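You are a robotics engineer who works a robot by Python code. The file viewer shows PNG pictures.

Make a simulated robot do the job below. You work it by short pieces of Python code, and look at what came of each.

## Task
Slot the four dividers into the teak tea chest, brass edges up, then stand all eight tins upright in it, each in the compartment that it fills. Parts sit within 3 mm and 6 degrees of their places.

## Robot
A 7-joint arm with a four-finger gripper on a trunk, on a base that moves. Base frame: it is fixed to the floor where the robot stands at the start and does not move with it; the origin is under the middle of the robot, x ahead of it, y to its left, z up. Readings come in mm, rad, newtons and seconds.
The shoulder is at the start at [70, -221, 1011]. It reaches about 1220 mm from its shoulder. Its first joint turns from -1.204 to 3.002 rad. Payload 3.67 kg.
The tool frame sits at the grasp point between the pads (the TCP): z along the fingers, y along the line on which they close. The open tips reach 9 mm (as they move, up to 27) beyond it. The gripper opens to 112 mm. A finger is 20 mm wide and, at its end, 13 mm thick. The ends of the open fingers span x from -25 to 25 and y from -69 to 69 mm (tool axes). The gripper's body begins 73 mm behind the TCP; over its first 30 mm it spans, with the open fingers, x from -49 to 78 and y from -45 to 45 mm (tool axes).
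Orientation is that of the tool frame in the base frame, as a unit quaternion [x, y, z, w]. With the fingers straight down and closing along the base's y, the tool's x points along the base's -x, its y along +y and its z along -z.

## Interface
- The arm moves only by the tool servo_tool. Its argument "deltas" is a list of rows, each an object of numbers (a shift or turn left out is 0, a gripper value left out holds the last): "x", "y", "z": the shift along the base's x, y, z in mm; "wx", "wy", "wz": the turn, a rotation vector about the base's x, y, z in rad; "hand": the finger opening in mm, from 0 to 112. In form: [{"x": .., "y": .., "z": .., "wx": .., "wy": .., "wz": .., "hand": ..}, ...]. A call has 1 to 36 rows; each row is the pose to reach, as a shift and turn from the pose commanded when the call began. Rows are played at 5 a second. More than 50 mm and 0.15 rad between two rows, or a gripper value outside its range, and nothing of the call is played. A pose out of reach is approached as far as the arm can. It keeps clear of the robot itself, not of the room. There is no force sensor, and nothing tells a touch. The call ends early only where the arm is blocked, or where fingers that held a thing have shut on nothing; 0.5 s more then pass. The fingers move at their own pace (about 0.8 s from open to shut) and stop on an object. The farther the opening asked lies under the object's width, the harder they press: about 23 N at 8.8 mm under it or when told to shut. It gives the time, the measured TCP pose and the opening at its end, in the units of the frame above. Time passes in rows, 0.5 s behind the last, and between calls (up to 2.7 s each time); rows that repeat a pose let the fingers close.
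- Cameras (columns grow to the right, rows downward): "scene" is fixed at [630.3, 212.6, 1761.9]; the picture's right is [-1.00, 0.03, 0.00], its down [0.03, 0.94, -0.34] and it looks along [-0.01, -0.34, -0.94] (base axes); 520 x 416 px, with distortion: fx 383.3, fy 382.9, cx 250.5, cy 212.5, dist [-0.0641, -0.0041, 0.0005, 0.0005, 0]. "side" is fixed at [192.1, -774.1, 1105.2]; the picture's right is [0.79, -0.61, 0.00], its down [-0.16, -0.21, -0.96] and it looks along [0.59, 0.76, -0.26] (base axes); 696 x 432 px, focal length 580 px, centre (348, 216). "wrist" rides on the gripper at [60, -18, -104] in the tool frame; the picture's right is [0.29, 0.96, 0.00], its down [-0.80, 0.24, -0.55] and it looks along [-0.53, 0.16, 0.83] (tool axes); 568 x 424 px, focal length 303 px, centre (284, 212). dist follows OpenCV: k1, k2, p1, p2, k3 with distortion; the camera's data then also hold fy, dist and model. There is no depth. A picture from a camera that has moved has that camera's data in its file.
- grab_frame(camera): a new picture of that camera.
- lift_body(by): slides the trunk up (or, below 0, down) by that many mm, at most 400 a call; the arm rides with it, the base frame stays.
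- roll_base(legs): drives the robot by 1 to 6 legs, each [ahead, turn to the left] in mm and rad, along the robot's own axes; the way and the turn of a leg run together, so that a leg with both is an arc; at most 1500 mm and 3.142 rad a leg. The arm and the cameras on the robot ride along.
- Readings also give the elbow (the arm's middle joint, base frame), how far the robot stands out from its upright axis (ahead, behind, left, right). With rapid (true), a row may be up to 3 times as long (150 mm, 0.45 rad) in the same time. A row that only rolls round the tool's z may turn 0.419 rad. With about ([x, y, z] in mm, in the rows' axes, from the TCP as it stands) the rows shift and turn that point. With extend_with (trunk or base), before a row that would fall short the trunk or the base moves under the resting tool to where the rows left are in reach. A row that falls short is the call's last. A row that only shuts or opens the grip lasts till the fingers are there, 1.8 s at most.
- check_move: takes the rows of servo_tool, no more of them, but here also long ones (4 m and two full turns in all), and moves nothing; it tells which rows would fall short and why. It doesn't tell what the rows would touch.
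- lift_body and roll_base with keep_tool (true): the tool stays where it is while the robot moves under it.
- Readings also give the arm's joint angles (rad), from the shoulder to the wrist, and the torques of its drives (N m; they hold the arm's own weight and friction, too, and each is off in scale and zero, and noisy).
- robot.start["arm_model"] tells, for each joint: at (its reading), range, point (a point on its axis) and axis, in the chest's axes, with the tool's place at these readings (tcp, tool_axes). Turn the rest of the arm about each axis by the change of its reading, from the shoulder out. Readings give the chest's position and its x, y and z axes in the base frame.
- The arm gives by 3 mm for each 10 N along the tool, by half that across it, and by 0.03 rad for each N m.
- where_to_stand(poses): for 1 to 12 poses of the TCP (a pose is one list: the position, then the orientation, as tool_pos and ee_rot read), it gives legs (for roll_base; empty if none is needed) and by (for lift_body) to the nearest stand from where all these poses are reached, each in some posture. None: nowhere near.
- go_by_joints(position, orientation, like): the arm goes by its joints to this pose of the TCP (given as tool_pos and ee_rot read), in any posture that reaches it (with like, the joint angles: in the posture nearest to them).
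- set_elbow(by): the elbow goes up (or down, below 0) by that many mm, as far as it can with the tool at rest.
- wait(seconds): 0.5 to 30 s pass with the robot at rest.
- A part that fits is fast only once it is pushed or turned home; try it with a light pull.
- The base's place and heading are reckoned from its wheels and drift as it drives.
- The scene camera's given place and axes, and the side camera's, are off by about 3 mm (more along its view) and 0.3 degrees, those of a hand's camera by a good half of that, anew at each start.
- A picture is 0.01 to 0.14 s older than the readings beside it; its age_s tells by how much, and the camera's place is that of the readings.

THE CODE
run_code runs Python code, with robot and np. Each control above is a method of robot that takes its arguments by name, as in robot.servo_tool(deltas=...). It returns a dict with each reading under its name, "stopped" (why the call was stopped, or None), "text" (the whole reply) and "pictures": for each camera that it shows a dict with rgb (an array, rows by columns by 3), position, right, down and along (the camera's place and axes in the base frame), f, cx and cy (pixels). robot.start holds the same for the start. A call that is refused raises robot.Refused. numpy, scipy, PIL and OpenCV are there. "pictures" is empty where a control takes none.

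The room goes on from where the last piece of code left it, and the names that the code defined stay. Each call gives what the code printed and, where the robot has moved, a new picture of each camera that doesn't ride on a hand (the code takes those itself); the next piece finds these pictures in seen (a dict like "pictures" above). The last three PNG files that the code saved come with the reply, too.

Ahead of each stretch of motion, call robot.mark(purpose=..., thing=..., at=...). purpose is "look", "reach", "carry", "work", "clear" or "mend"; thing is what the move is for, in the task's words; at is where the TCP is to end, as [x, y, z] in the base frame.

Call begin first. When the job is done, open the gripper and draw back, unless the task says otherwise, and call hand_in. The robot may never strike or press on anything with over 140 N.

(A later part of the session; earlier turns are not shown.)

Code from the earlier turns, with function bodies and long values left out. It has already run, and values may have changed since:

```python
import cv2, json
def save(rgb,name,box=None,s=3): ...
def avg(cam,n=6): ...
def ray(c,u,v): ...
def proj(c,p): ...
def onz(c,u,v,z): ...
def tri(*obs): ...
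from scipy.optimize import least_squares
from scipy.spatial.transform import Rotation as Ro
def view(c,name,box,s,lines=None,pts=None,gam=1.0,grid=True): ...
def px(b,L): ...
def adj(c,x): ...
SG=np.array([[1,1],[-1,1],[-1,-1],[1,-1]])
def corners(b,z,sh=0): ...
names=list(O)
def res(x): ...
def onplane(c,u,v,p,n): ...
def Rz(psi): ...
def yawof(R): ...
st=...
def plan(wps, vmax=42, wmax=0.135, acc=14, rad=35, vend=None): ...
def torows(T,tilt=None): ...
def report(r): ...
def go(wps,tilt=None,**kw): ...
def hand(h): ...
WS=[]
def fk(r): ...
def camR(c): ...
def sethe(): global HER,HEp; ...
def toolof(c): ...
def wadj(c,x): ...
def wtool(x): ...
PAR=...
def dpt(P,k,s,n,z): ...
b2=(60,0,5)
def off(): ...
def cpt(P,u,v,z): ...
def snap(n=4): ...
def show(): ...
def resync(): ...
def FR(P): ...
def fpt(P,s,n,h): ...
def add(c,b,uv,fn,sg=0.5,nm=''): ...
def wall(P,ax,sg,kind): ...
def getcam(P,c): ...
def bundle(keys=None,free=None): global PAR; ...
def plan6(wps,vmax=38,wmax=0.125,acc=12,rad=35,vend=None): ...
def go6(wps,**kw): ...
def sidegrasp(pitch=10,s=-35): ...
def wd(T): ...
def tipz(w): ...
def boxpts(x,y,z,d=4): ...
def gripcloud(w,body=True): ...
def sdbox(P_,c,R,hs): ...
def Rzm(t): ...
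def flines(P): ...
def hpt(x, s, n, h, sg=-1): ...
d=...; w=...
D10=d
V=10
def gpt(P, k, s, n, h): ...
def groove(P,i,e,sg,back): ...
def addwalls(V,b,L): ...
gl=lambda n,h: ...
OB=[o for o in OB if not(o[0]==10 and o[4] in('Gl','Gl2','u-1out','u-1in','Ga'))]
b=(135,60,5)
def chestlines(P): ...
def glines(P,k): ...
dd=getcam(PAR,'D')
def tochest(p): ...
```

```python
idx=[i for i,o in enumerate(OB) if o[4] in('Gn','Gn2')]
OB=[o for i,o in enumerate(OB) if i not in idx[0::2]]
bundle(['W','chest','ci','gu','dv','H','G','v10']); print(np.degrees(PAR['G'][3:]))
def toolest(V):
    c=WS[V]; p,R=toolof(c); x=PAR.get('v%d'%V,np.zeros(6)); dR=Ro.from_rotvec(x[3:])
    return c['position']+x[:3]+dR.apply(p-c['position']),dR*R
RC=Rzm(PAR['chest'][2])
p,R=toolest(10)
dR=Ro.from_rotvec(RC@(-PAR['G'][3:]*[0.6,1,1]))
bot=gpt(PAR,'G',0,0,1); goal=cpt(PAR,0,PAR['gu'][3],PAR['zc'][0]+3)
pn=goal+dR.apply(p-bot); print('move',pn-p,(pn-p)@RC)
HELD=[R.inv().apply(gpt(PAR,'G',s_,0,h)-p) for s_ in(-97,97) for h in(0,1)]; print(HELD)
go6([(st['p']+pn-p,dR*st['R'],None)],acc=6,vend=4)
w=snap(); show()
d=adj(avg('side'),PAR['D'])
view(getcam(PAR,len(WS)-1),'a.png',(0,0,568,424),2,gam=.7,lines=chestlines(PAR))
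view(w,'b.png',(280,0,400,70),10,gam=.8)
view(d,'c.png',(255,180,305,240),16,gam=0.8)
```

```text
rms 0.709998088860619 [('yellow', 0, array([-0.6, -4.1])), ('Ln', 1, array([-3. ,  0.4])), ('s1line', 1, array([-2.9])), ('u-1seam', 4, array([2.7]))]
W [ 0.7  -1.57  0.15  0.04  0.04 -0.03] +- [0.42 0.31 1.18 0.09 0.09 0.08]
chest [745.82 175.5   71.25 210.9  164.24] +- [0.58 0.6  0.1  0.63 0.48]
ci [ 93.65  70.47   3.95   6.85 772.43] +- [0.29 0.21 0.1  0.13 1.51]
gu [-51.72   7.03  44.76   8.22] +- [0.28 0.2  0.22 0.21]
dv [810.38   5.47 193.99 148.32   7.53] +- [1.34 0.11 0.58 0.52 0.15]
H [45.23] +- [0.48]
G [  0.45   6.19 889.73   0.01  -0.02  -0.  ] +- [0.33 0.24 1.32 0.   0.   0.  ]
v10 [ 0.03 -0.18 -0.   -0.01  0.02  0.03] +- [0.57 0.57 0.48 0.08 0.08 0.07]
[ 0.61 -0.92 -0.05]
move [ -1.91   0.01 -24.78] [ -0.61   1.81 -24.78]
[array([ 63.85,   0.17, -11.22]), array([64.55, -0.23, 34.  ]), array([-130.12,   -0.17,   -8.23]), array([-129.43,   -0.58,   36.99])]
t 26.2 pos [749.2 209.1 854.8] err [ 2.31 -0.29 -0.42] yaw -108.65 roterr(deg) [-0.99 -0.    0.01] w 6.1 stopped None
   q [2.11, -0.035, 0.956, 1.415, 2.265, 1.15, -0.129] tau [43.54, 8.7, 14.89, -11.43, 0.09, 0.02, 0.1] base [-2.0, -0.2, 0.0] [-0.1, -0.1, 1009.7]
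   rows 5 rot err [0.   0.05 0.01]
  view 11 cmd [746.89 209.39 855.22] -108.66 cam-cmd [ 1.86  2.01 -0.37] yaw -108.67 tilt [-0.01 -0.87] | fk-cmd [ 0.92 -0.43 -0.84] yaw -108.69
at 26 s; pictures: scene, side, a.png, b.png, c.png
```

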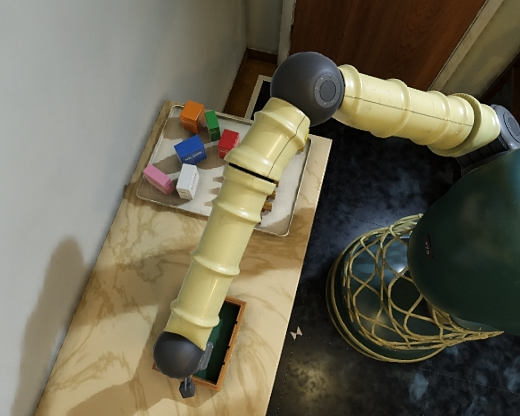

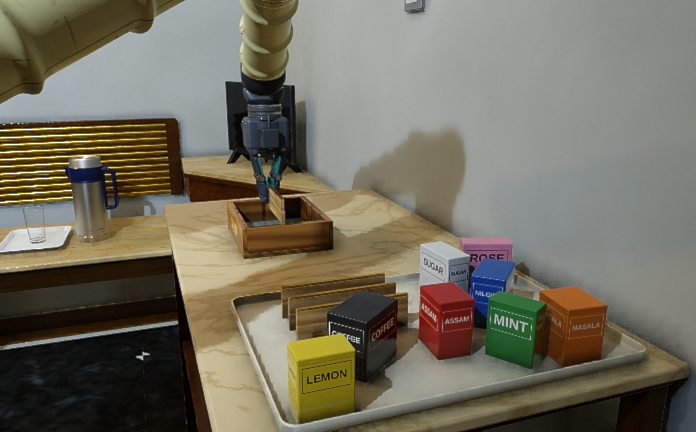

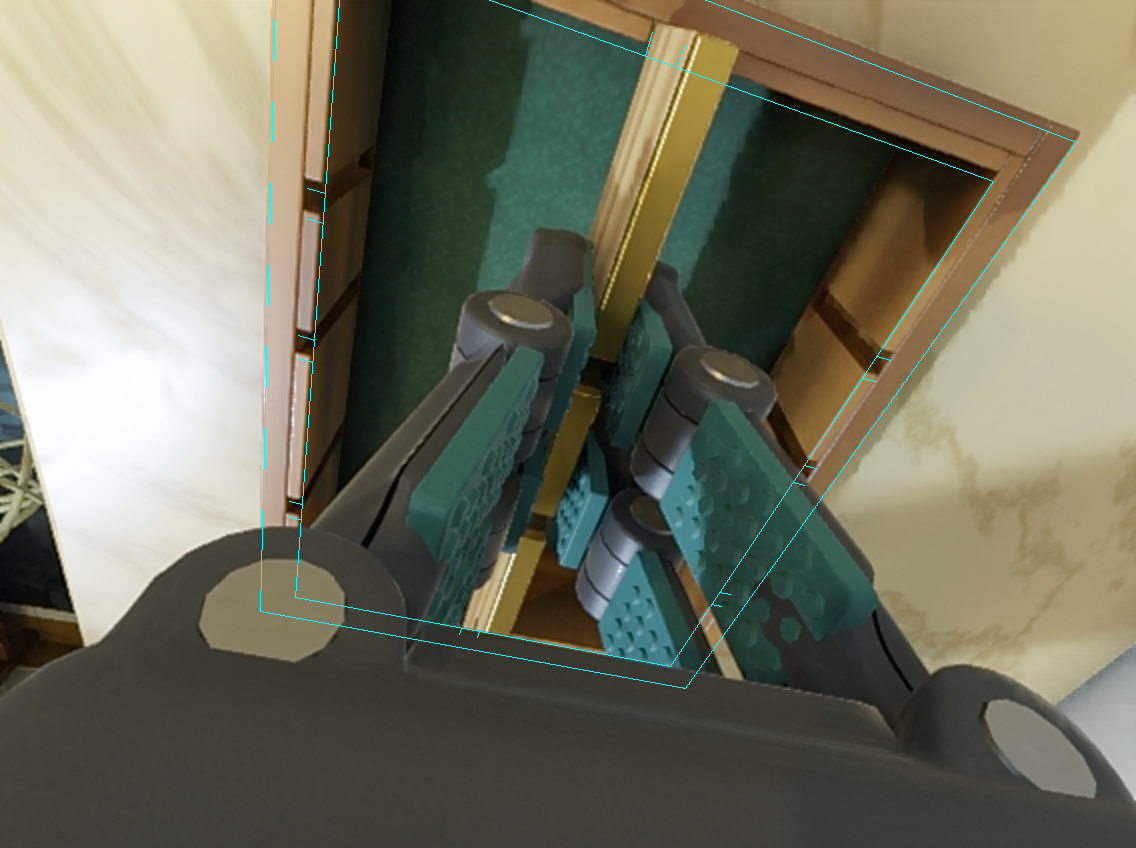

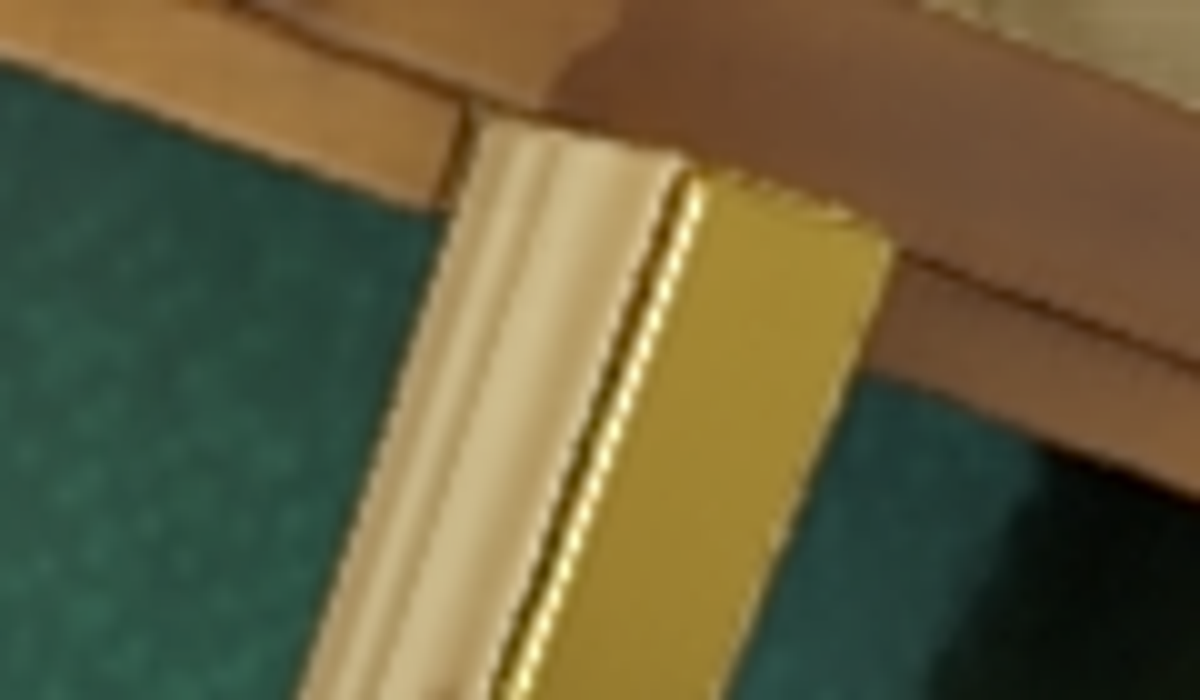

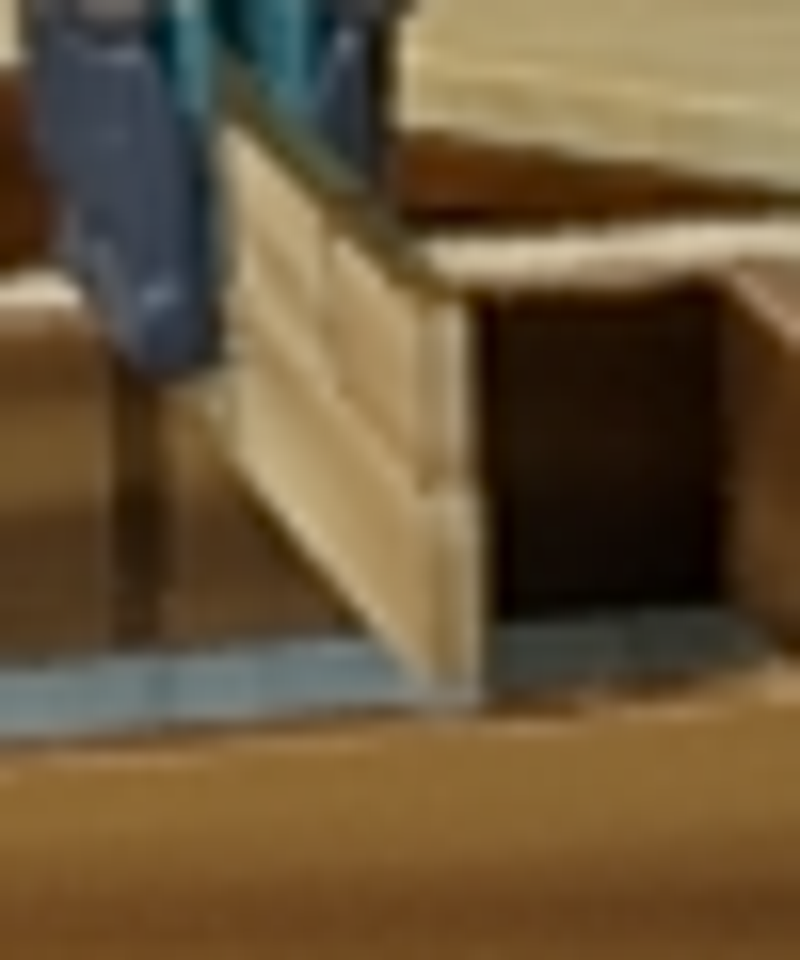

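```python
from scipy.ndimage import map_coordinates, gaussian_filter
def gmask(w,extra=None):
    m=np.zeros((424,568),np.uint8); wt=wtool(PAR['W']); t=tipz(w)
    def hull(Pn): cv2.fillConvexPoly(m,cv2.convexHull(np.round(proj(wt,Pn)).astype(np.int32)),1)
    for sy in(-1,1):
        hull(boxpts((-25,25),(sy*w/2,sy*(w/2+15)),(t-44,t),50))
        hull(boxpts((-27,27),(sy*(w/2+3),sy*(w/2+23)),(t-59,t-41),60))
        hull(np.vstack([boxpts((-25,25),(sy*(w/2+1),sy*(w/2+23)),(t-51,t-50),50),boxpts((-25,25),(sy*13,sy*36),(-76,-70),50)]))
    cv2.fillPoly(m,[np.array([(0,345),(60,310),(85,275),(150,260),(195,285),(205,312),(440,350),(475,330),(540,355),(568,400),(568,424),(0,424)],np.int32)],1)
    for e in extra or []: cv2.fillPoly(m,[np.array(e,np.int32)],1)
    return cv2.dilate(m,np.ones((11,11),np.uint8))
def edgeobs(c,segs,mask,rng,step=3.,thr=3.):
    img=np.sqrt(np.asarray(c['rgb'],float)/255)*255; out=[]; ts=np.arange(-rng-1,rng+1.01,.25)
    for k,(a,b,kind) in enumerate(segs):
        n=max(2,int(np.linalg.norm(b-a)/step))
        for t in (np.arange(n)+.5)/n:
            P_=a+(b-a)*t
            if (P_-c['position'])@c['along']<20: continue
            q=proj(c,P_); e=proj(c,P_+(b-a)*.01)-q; e/=np.linalg.norm(e); nn=np.array([-e[1],e[0]])
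            if not(rng+2<q[0]<img.shape[1]-rng-2 and rng+2<q[1]<img.shape[0]-rng-2) or (mask is not None and mask[int(q[1]),int(q[0])]): continue
            S_=q-.5+ts[:,None,None]*nn+np.array([-1.5,-.5,.5,1.5])[None,:,None]*e
            pr=np.stack([map_coordinates(img[...,j],[S_[...,1],S_[...,0]],order=1).mean(1) for j in range(3)],1)
            g=np.linalg.norm(pr[6:]-pr[:-6],axis=1) if kind=='e' else (pr[6:]+pr[:-6]-2*pr[3:-3]).mean(1)
            g=gaussian_filter(g,1.); i=int(g.argmax())
            if 0<i<len(g)-1 and g[i]>thr:
                dd=.5*(g[i-1]-g[i+1])/(g[i-1]-2*g[i]+g[i+1]); out.append((P_,q+nn*(ts[3+i]+dd*.25),nn,k))
    return [np.array(z) for z in zip(*out)]
def chestsegs(P):
    z=P['zc'][0];Uo,Vo=P['chest'][3:5]/2;Ui,Vi,gd,gw=P['ci'][:4];S_=[]
    for sg in(-1,1):
        S_+=[(cpt(P,-Uo+3,sg*Vo,z),cpt(P,Uo-3,sg*Vo,z),'e'),(cpt(P,sg*Uo,-Vo+3,z),cpt(P,sg*Uo,Vo-3,z),'e')]
        us=[-Ui-3,*P['gu'][:3],Ui+3]
        for a,b in zip(us[:-1],us[1:]): S_.append((cpt(P,a+6,sg*Vi,z),cpt(P,b-6,sg*Vi,z),'e'))
        vs=[-Vi-3,P['gu'][3],Vi+3]
        for a,b in zip(vs[:-1],vs[1:]): S_.append((cpt(P,sg*Ui,a+6,z),cpt(P,sg*Ui,b-6,z),'e'))
        for i in range(3):
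            for e in(-1,1): S_.append((groove(P,i,e,sg,0),groove(P,i,e,sg,1),'e'))
    return S_
HELDMASK=[[(322,0),(385,0),(265,320),(225,320)]]
def track(V,segs=None,extra=HELDMASK,pic=None):
    c=WS[V]; PAR['v%d'%V]=np.zeros(6); c0=getcam(PAR,V); segs=segs or chestsegs(PAR); m=gmask(c['r']['width'],extra)
    p,_=toolof(c); x0=np.r_[(c['tp']+c['fk'][0]+[.7,0,0]-2*p)/3,0,0,0]; x=x0.copy()
    for rng in(5,3,2):
        Pn,Q,N,K=edgeobs(adj(c0,x),segs,m,rng)
        f=lambda x:np.r_[((proj(adj(c0,x),Pn)-Q)*N).sum(1)/0.6,(x-x0)[:3]/0.6,x[3:]/0.001]
        x=least_squares(f,x,loss='soft_l1',x_scale=[1,1,1,.002,.002,.002]).x
    PAR['v%d'%V]=x; e=f(x)[:-6]*.6
    print('  track',V,'n',len(e),'med|e| %.2f'%np.median(np.abs(e)),x*[1,1,1,57.3,57.3,57.3],'tool-cmd',toolest(V)[0]-c['cmd'][0])
    if pic: view(adj(c0,x),pic,(0,0,568,424),2,gam=.7,pts=Pn[np.abs(e)<1])
    return toolest(V)
for V in(10,11):
    p,R=track(V,pic='a.png'); print(np.array([tochest(p+R.apply(h)) for h in HELD]))
print((proj(getcam(PAR,'D'),np.array([p+R.apply(h) for h in HELD[2:]]))-[255,180])*16)
```

```text
track 10 n 157 med|e| 0.12 [-0.1  -0.09 -0.21 -0.   -0.    0.13] tool-cmd [ 1.93  0.03 -0.19]
[[ 97.54   6.23 891.08]
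 [ 98.28   6.7  845.87]
 [-96.44   6.09 887.92]
 [-95.7    6.56 842.7 ]]
  track 11 n 157 med|e| 0.13 [ 0.01 -2.06 -0.35 -0.01  0.    0.05] tool-cmd [ 1.92 -0.08 -0.71]
[[ 96.99   8.07 864.79]
 [ 97.03   8.26 819.57]
 [-97.01   7.95 864.64]
 [-96.97   8.14 819.41]]
[[442.73 291.56]
 [453.09 685.01]]
at 26 s; pictures: a.png
```

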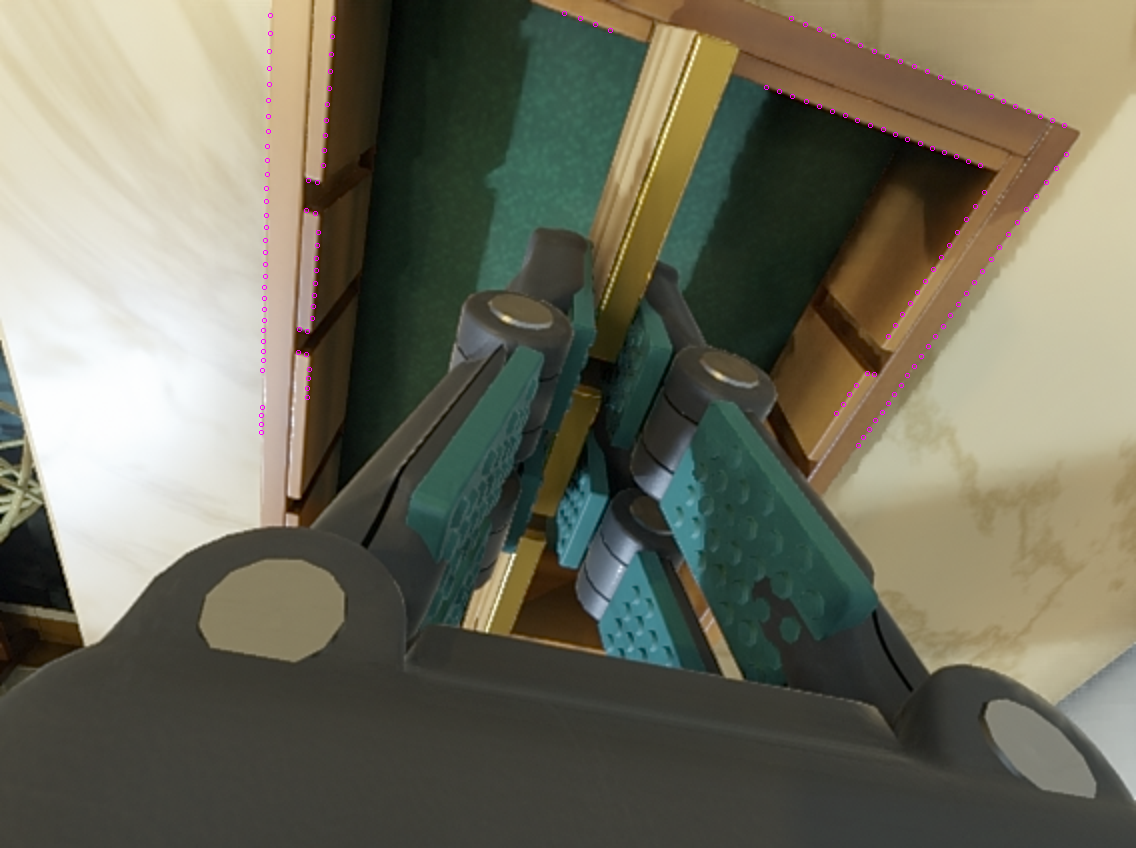

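```python
def heldshift(Va,Vb,boxes):
    out=[]
    for (x0,y0,x1,y1) in boxes:
        g=lambda V:WS[V]['rgb'].astype(np.float32)
        r=cv2.matchTemplate(g(Vb)[y0-8:y1+8,x0-8:x1+8],g(Va)[y0:y1,x0:x1],cv2.TM_CCOEFF_NORMED); j,i=np.unravel_index(r.argmax(),r.shape); out.append((int(i-8),int(j-8),round(float(r.max()),2)))
    return out
go6([(st['p']+[0,0,-8],None,None)],acc=4)
w=snap(); p,R=track(len(WS)-1); E=np.array([tochest(p+R.apply(h)) for h in HELD]); print(E)
hs=heldshift(11,len(WS)-1,[(292,172,306,205),(335,18,362,50)]); print(hs)
if p[2]-st['p'][2]<0.3 and max(abs(a)+abs(b) for a,b,c in hs)<=1:
    go6([(st['p']+[0,0,772.0-E[[1,3],2].mean()],None,None)],acc=6,vmax=12,vend=3)
    w=snap(); p,R=track(len(WS)-1); E=np.array([tochest(p+R.apply(h)) for h in HELD]); print(E)
view(w,'a.png',(0,0,568,424),2,gam=.7)
d=adj(avg('side'),PAR['D']); view(d,'b.png',(215,170,345,270),8,gam=.8)
```

```text
t 27.1 pos [748.3 208.8 847.6] err [ 1.41 -0.59  0.38] yaw -108.65 roterr(deg) [-0.99 -0.    0.01] w 6.1 stopped None
   q [2.101, -0.037, 0.953, 1.415, 2.26, 1.141, -0.127] tau [43.56, 9.29, 15.03, -10.78, -0.17, -0.13, 0.07] base [-2.0, -0.2, 0.0] [-0.1, -0.1, 1009.7]
   rows 3 rot err [0.   0.05 0.01]
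  track 12 n 159 med|e| 0.12 [ 0.95 -1.29  0.88  0.01 -0.03  0.02] tool-cmd [2.53 0.2  0.14]
[[ 97.48   7.59 857.5 ]
 [ 97.41   7.82 812.28]
 [-96.52   7.42 857.77]
 [-96.59   7.65 812.55]]
[(0, 0, 1.0), (0, 0, 0.99)]
t 28.7 pos [748.6 209.7 808.1] err [1.71 0.31 1.29] yaw -108.71 roterr(deg) [-0.99 -0.   -0.05] w 6.1 stopped None
   q [2.063, -0.045, 0.932, 1.424, 2.229, 1.098, -0.108] tau [43.1, 6.92, 15.11, -8.65, 0.16, 0.04, 0.11] base [-2.0, -0.2, 0.0] [0.1, -0.1, 1009.7]
   rows 7 rot err [ 0.    0.05 -0.06]
  track 13 n 131 med|e| 0.13 [ 1.3  -0.88  0.36  0.07 -0.06  0.11] tool-cmd [1.92 0.21 1.62]
[[ 97.27   8.09 818.68]
 [ 97.29   8.33 773.46]
 [-96.73   8.16 818.59]
 [-96.71   8.41 773.37]]
at 29 s; pictures: scene, side, a.png, b.png
```

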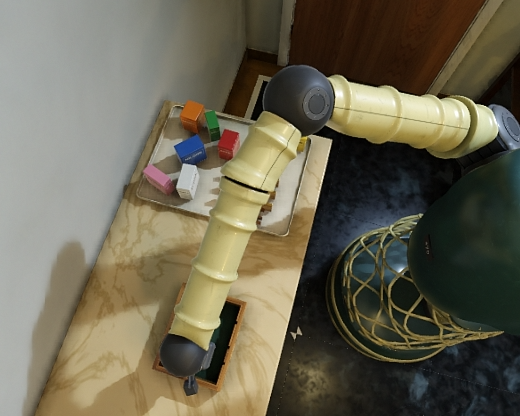

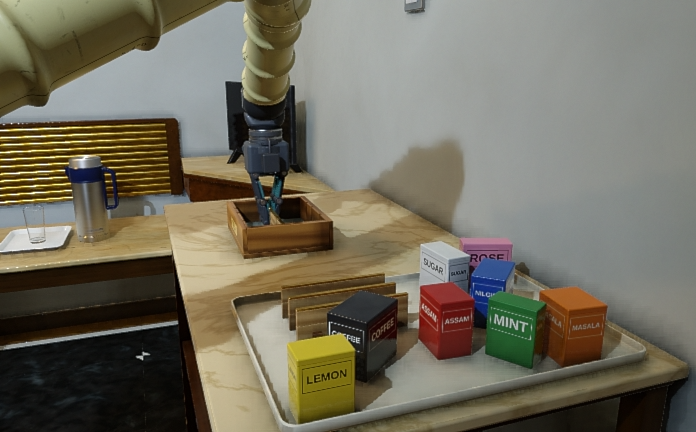

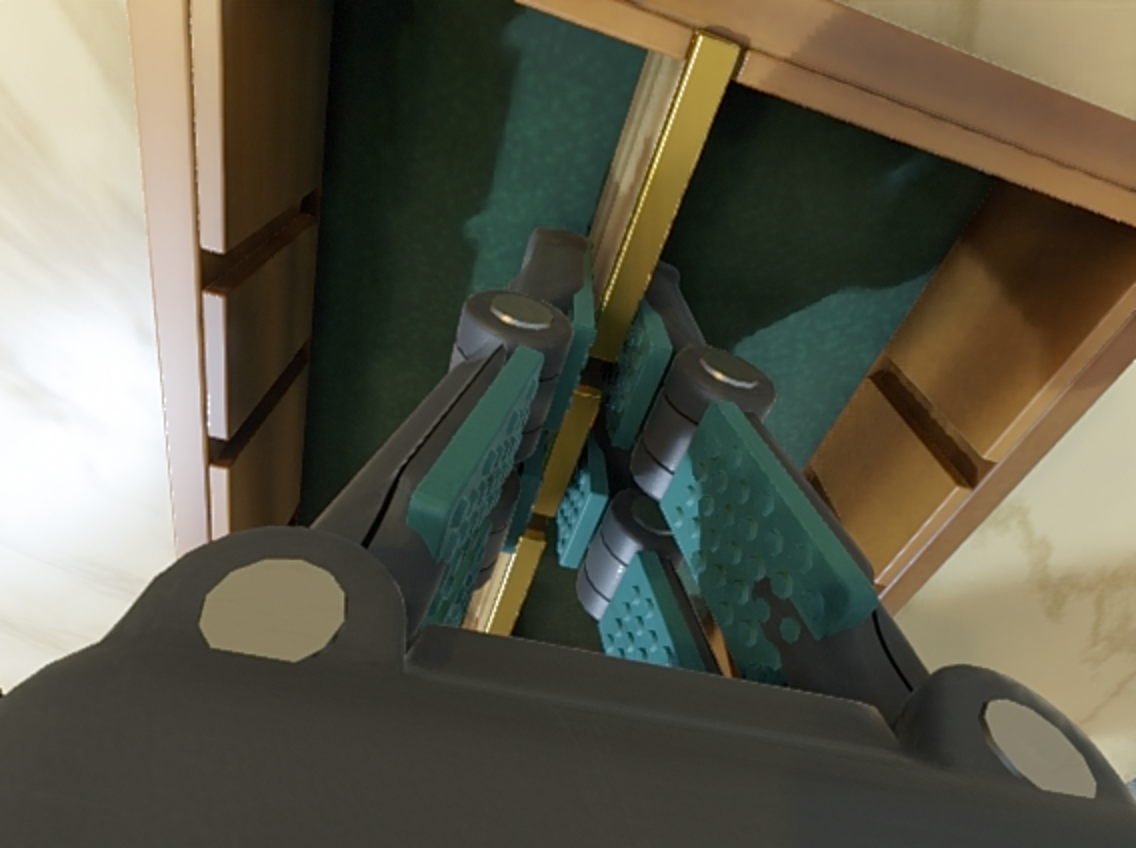

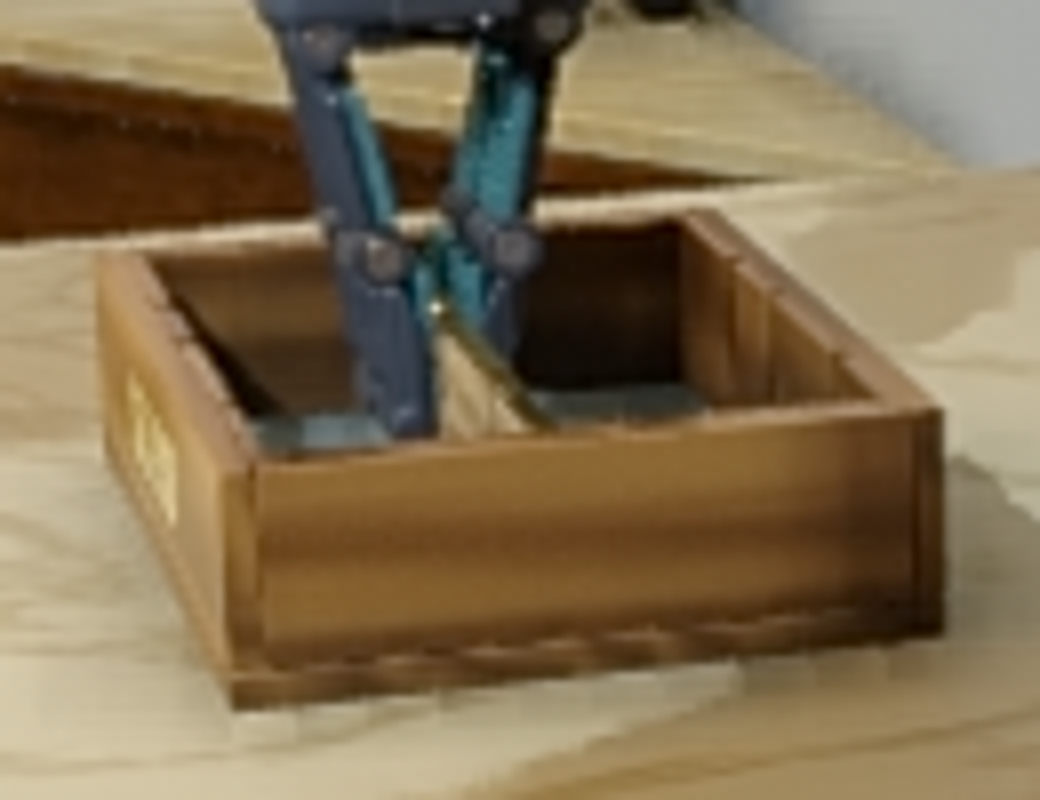

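```python
c1=getcam(PAR,1); t_=PAR['s1'][2]; nn=np.array([-np.sin(t_),np.cos(t_),0]); ee=np.array([np.cos(t_),np.sin(t_),0])
for uv in px(b2,[(307,680),(307,738)]):
    q=onplane(c1,*uv,dpt(PAR,'s1',0,3.5,0),nn); print(q,(q-dpt(PAR,'s1',0,0,0))@ee)
for k in('s1','s2','s3'): print(PAR[k]*[1,1,57.3]); PAR[k][2]=np.radians(-17.6)
OFF=np.array([1.4,0.2,0.2])
gs=dpt(PAR,'s3',-40.6,0,807.5)-OFF
wps=[(np.r_[st['p'][:2],895],None,None),(np.r_[gs[:2],895],Rz(-17.6),None),(gs,None,None)]
T,rows=plan6(wps,vmax=44,wmax=0.14,rad=40,vend=8); print(len(rows))
print(robot.check_move(deltas=rows)['text']); print(st['last']['text'])
```

```text
[ 652.72 -257.57  777.78] 47.035299656776786
[ 661.74 -260.45  777.58] 56.50746308569941
[ 606.84 -246.61  -17.69]
[ 618.12 -210.78  -17.62]
[ 629.83 -174.17  -17.04]
19
every row is in reach
time_s: 28.7
tool_pos: [748.6, 209.7, 808.1]
ee_rot: [0.813, 0.583, -0.005, 0.007]
width: 6.1
joint angles: [2.063, -0.045, 0.932, 1.424, 2.229, 1.098, -0.108]
joint torques: [43.1, 6.92, 15.11, -8.65, 0.16, 0.04, 0.11]
elbow: [536.7, -167.0, 1234.1]
joints allow a turn about the tool's z of: [2.269, -2.967]
trunk travel left (down, up): [-459.0, 381.0]
robot x, y, heading: [-2.0, -0.2, 0.0]
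stands out: [809.0, 280.0, 300.0, 300.0]
chest position: [0.1, -0.1, 1009.7]
chest axes: [[1.0, 0.0, -0.0004], [0.0, 1.0, 0.0001], [0.0004, -0.0001, 1.0]]
at 29 s; pictures: scene, side
```

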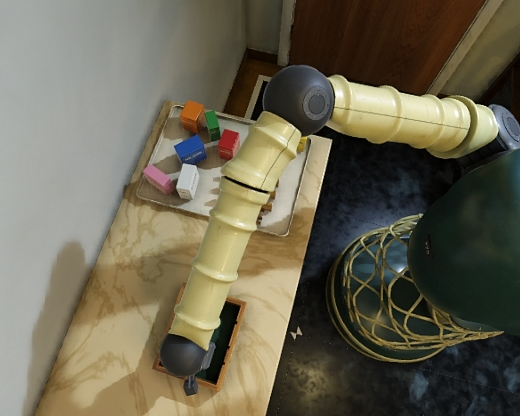

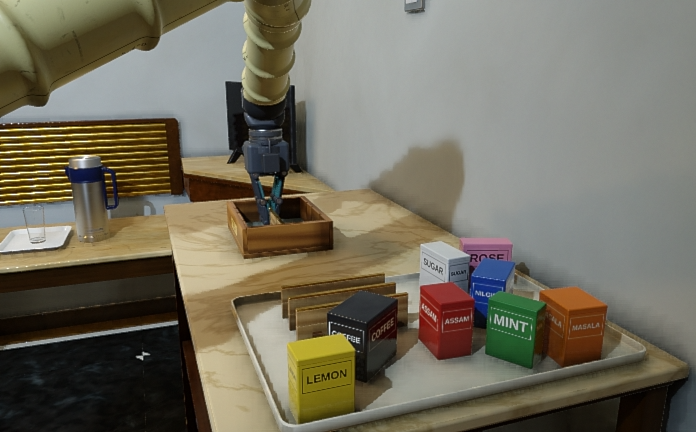

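```python
TINS=names[:8]
OBS={n:(np.r_[PAR[n][:2],801.3],Rzm(PAR[n][2]),np.r_[PAR[n][3:5]/2,35]) for n in TINS}
for k in('s1','s2','s3'): OBS[k]=(np.r_[PAR[k][:2],788.3],Rzm(PAR[k][2]),np.array([74,2.7,22.5]))
for sg in(-1,1):
    OBS['wu%d'%sg]=(cpt(PAR,sg*99.5,0,790),RC,np.array([6,82,27.3])); OBS['wv%d'%sg]=(cpt(PAR,0,sg*76.3,790),RC,np.array([105.5,5.8,27.3]))
OBS['L']=(cpt(PAR,0,8.2,795),RC,np.array([97,2.7,22.5]))
tw=np.arctan2(347.2+532.5,1130-874); OBS['wall']=(np.array([1025,-26,1000])+Rzm(tw)@[0,-50,0],Rzm(tw),np.array([2000,50,1000]))
def clear(T,held=None,lim=14):
    best={}
    TT=np.vstack([np.r_[st['p'],0,0,0,st['h']],T]); TT=np.vstack([TT,(TT[1:]+TT[:-1])/2])
    for q in TT:
        R=Ro.from_rotvec(q[3:6])*st['R']
        for nm,cl in(('g',gripcloud(max(q[6],5))),('held',held)):
            if cl is None: continue
            Pc=q[:3]+OFF+R.apply(cl)
            for k,o in OBS.items():
                dd=sdbox(Pc,*o)
                if dd<lim: best[nm+':'+k]=round(float(min(dd,best.get(nm+':'+k,99))),1)
    return best
def mk(purpose,thing,at): robot.mark(purpose=purpose,thing=thing,at=[round(float(v),1) for v in at])
def grip(h):
    r=robot.servo_tool(deltas=[dict(hand=float(h))]); st['h']=float(h); st['last']=r; print('t',r['time_s'],'width',r['width'],'err',np.array(r['tool_pos'])-st['p'],r['stopped']); return r
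mk('clear','long divider',np.r_[st['p'][:2],890])
grip(24)
gs=dpt(PAR,'s3',-40.6,0,808)-OFF
wps=[(np.r_[st['p'][:2],895],None,None),(np.r_[gs[:2],895],Rz(-17.6),None),(gs,None,None)]
KW=dict(vmax=44,wmax=0.14,rad=40,vend=8)
cl=clear(plan6(wps,**KW)[0]); print(cl)
assert min(cl.values())>5
mk('reach','short divider',gs)
go6(wps,**KW)
w=snap(); show()
def boxlines(c,R,hs,top=False):
    L=[]
    for z in((1,) if top else(1,-1)):
        q=[c+R@(hs*[a,b,z]) for a,b in SG]; L+=[(q[i],q[(i+1)%4]) for i in range(4)]
    return L
view(getcam(PAR,len(WS)-1),'a.png',(0,0,568,424),2,gam=.7,lines=sum([boxlines(*OBS[k],True) for k in('s1','s2','s3')],[]))
```

```text
t 29.5 width 23.8 err [1.71 0.31 0.89] None
{'g:L': 8.8, 'g:s3': 9.3, 'g:s2': 10.7}
t 33.6 pos [ 590.8 -161.9  807.8] err [1.07 0.19 0.  ] yaw -17.72 roterr(deg) [ 0.02  0.11 -0.12] w 23.8 stopped None
   q [2.14, 0.796, 0.941, 2.189, 1.791, 1.194, -1.607] tau [33.99, -9.87, 17.31, -5.01, -0.22, -0.11, 0.12] base [-2.0, -0.2, 0.0] [-0.7, 0.1, 1010.2]
   rows 19 rot err [ 0.02  0.11 -0.12]
  view 14 cmd [ 589.73 -162.09  807.8 ] -17.60 cam-cmd [ 1.03 -0.57 -0.38] yaw -17.68 tilt [-0.16 -0.05] | fk-cmd [-0.32  0.69  0.28] yaw -17.72
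at 34 s; pictures: scene, side, a.png
```

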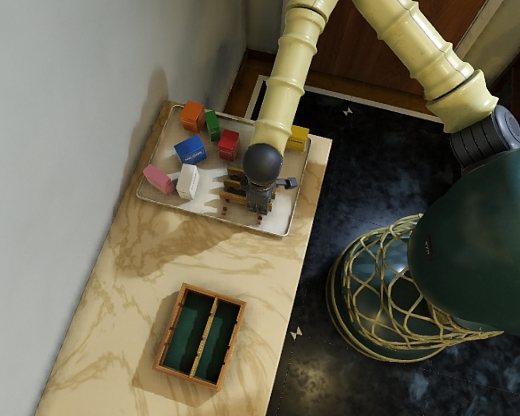

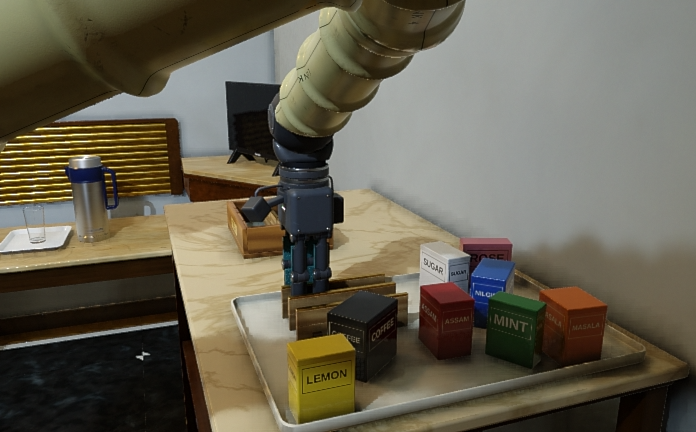

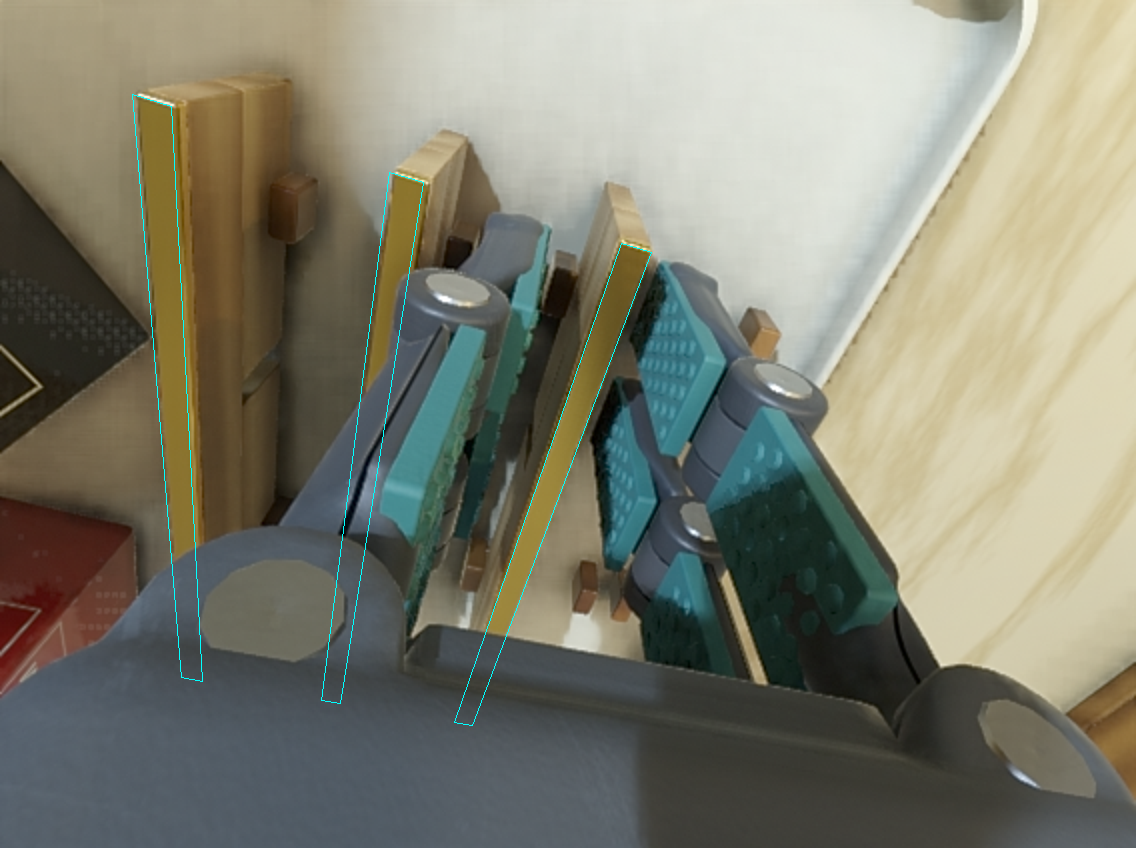

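```python
grip(0); w=snap(); VG=len(WS)-1
psiS=np.degrees(PAR['chest'][2])-90
OFFC=np.array([1.9,0.1,0.])
def carry_short(k,i):
    OBS.pop(k,None)
    g=cpt(PAR,PAR['gu'][i],40.6,864)-OFFC
    mk('carry','short divider',np.r_[g[:2],815])
    go6([(np.r_[st['p'][:2],892],None,None),(np.r_[g[:2],892],Rz(psiS),None),(g,None,None)],vmax=36,acc=10,rad=[40,30],vend=6)
carry_short('s3',2)
w=snap(); show(); print(heldshift(VG,len(WS)-1,[(305,108,326,135)]))
HM2=[[(298,85),(332,85),(335,130),(265,320),(225,320)]]
p,R=track(len(WS)-1,extra=HM2,pic='a.png')
view(w,'b.png',(275,70,355,160),12,gam=.8)
view(w,'c.png',(215,190,315,320),8,gam=.7)
```

```text
t 34.4 width 6.1 err [ 1.17 -0.01  0.  ] None
t 38.5 pos [720.9 230.3 863.8] err [ 1.04 -0.53 -0.2 ] yaw -18.64 roterr(deg) [0.13 0.09 0.11] w 6.1 stopped None
   q [1.997, 0.026, 1.168, 1.454, 2.065, 1.267, -1.553] tau [44.56, 7.1, 18.13, -8.19, -0.12, -0.09, 0.0] base [-2.0, -0.2, 0.0] [-0.6, 0.5, 1010.0]
   rows 19 rot err [0.13 0.09 0.11]
  view 16 cmd [719.86 230.83 864.  ] -18.75 cam-cmd [ 1.85 -0.25 -0.59] yaw -18.74 tilt [-0.17  0.05] | fk-cmd [-0.01  1.59  0.68] yaw -18.65
[(-7, -2, 0.78)]
  track 16 n 170 med|e| 0.27 [ 0.15  0.84  0.65  0.08  0.   -0.02] tool-cmd [2.   0.72 0.05]
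at 39 s; pictures: scene, side, a.png, b.png, c.png
```

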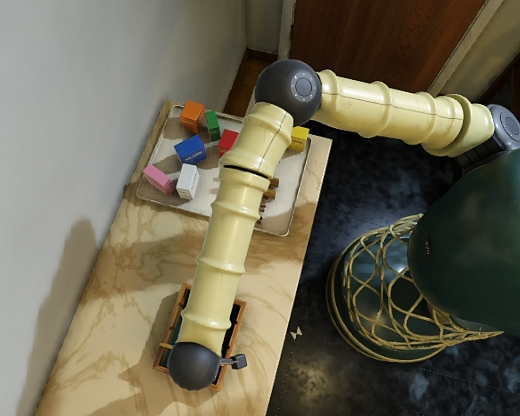

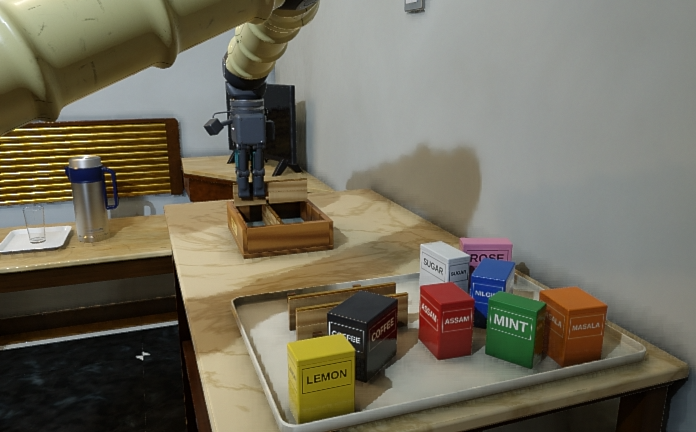

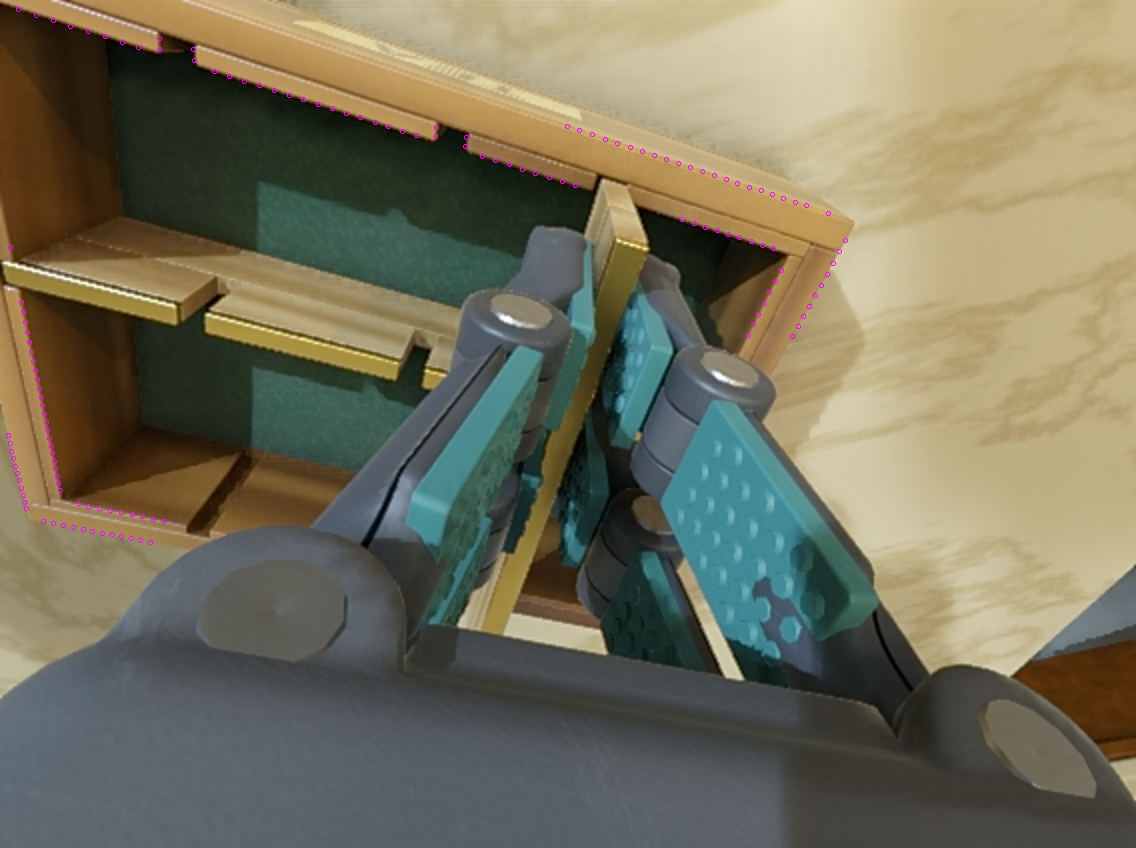

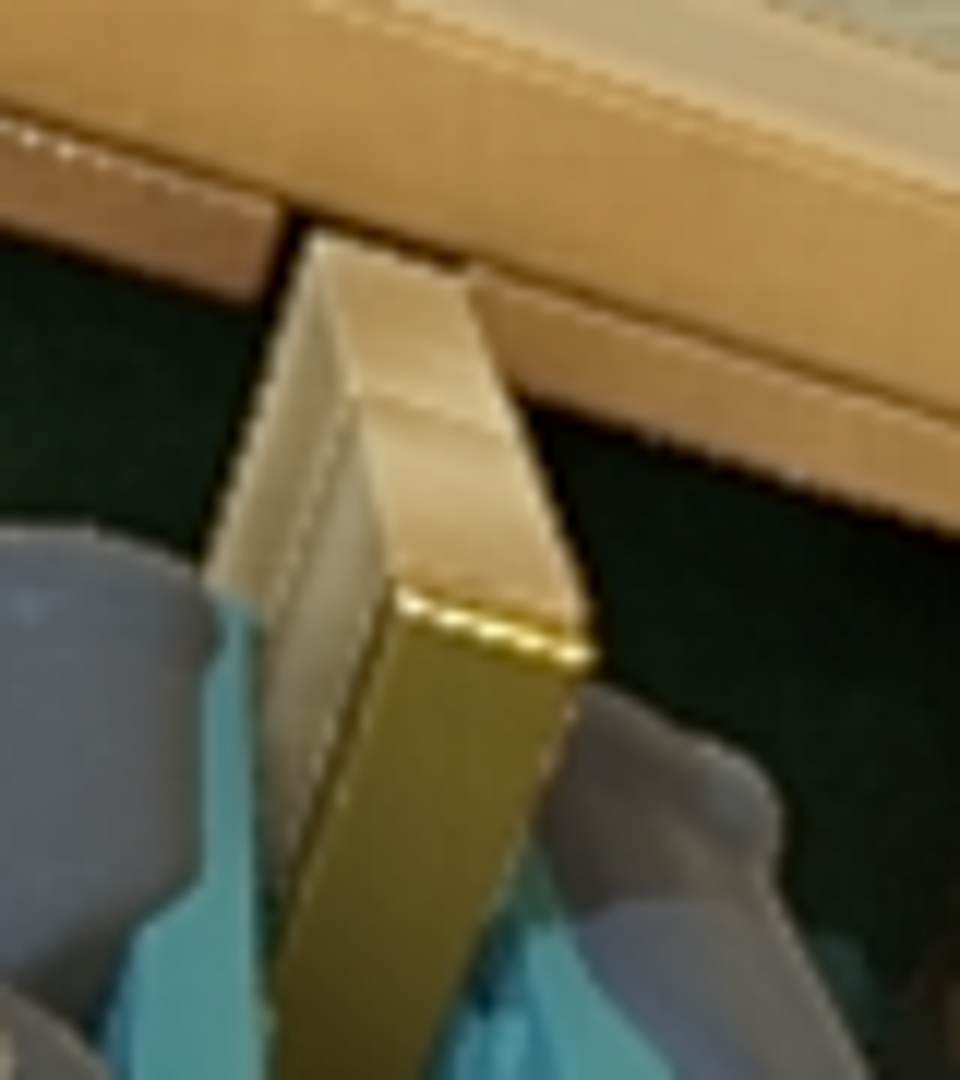

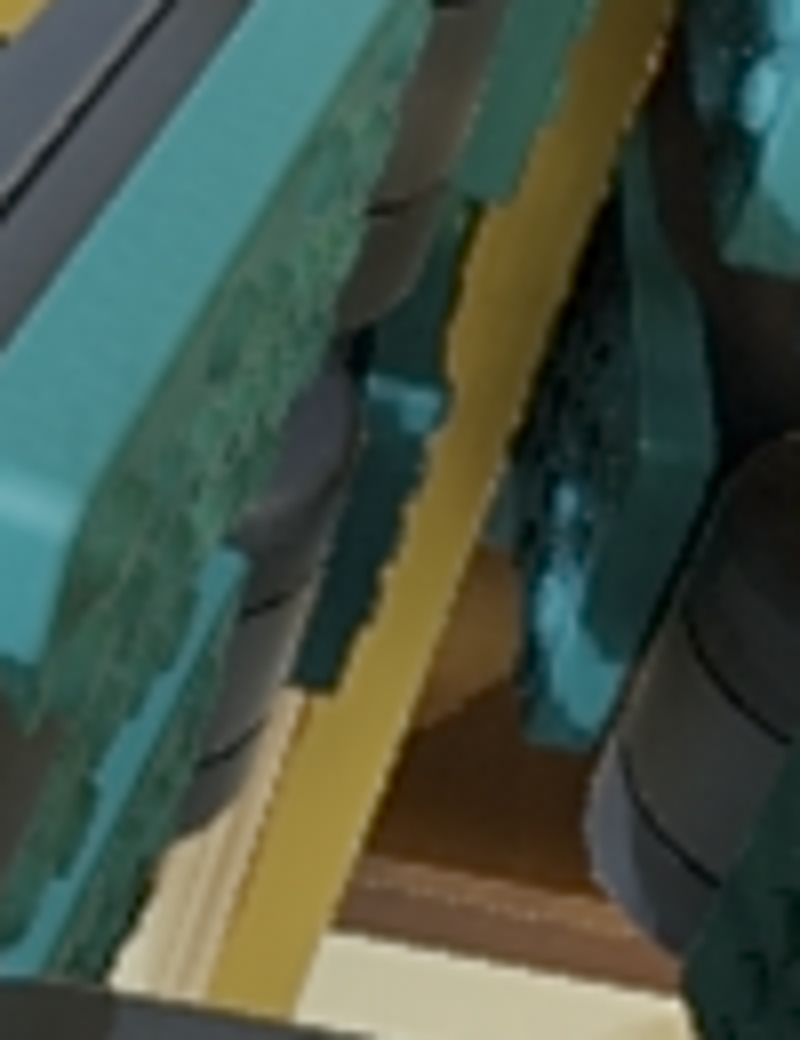

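```python
wt=wtool(PAR['W'])
def fitshort(ptsL,linesL,z0=-2.5):
    def pt(x,s,n,h): return x[:3]+Ro.from_rotvec(x[3:6]).apply([-(s+74.1),n*x[6]/2,h*45])
    def f(x):
        r=[(proj(wt,pt(x,-74.1,n,h))-uv)/.4 for uv,n,h in ptsL]
        for uv,n,h in linesL:
            q=proj(wt,np.array([pt(x,s,n,h) for s in(-70,0)])); e=q[1]-q[0]; e/=np.linalg.norm(e); dd=np.array(uv)-q[0]; r.append([(e[0]*dd[1]-e[1]*dd[0])/.4])
        r.append([(x[2]-z0)/.8,x[4]/0.007]); return np.concatenate(r)
    sol=least_squares(f,[33.5,0,z0,0,0,0,5.3]); x=sol.x; print('  inhand',x*[1,1,1,57.3,57.3,57.3,1],'rms %.2f'%np.std(sol.fun))
    return np.array([pt(x,s,0,h) for s in(-74.1,74.1) for h in(0,1)])
bb=(275,70,12);bc=(215,190,8)
HELD=fitshort(list(zip(px(bb,[(312,229),(462,274),(393,603),(597,663)]),[-1,1,-1,1],[1,1,0,0])),list(zip(px(bc,[(672,20),(295,1015),(305,700),(210,990),(110,975)]),[1,1,-1,-1,-1],[0,0,0.02,0.02,1])))
print(HELD); E=tochest(p+R.apply(HELD)); print(E,PAR['gu'])
d=adj(avg('side'),PAR['D']); q=p+R.apply(HELD)
view(d,'a.png',(220,165,340,240),10,gam=.8,lines=[(q[0],q[2]),(q[2],q[3]),(q[3],q[1]),(q[1],q[0])])
view(WS[VG],'b.png',(275,70,355,160),12,gam=.8)
c=getcam(PAR,16)
print('long notches',[tochest(onz(c,u/2,v/2,817.6)) for u,v in[(178,325),(206,332),(397,381),(423,387)]])
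```

```text
inhand [33.41  0.22 -2.81  0.84  0.57  0.1   6.02] rms 1.24
[[  33.41    0.22   -2.81]
 [  33.86   -0.44   42.18]
 [-114.79   -0.05   -1.33]
 [-114.34   -0.71   43.66]]
[[ 45.59  74.1  866.98]
 [ 44.99  74.71 821.99]
 [ 45.29 -74.09 864.96]
 [ 44.69 -73.47 819.97]] [-51.72   7.03  44.76   8.22]
long notches [array([-54.47,   5.92, 817.6 ]), array([-47.34,   5.93, 817.6 ]), array([  4.17,   5.55, 817.6 ]), array([ 11.56,   5.72, 817.6 ])]
at 39 s; pictures: a.png, b.png
```

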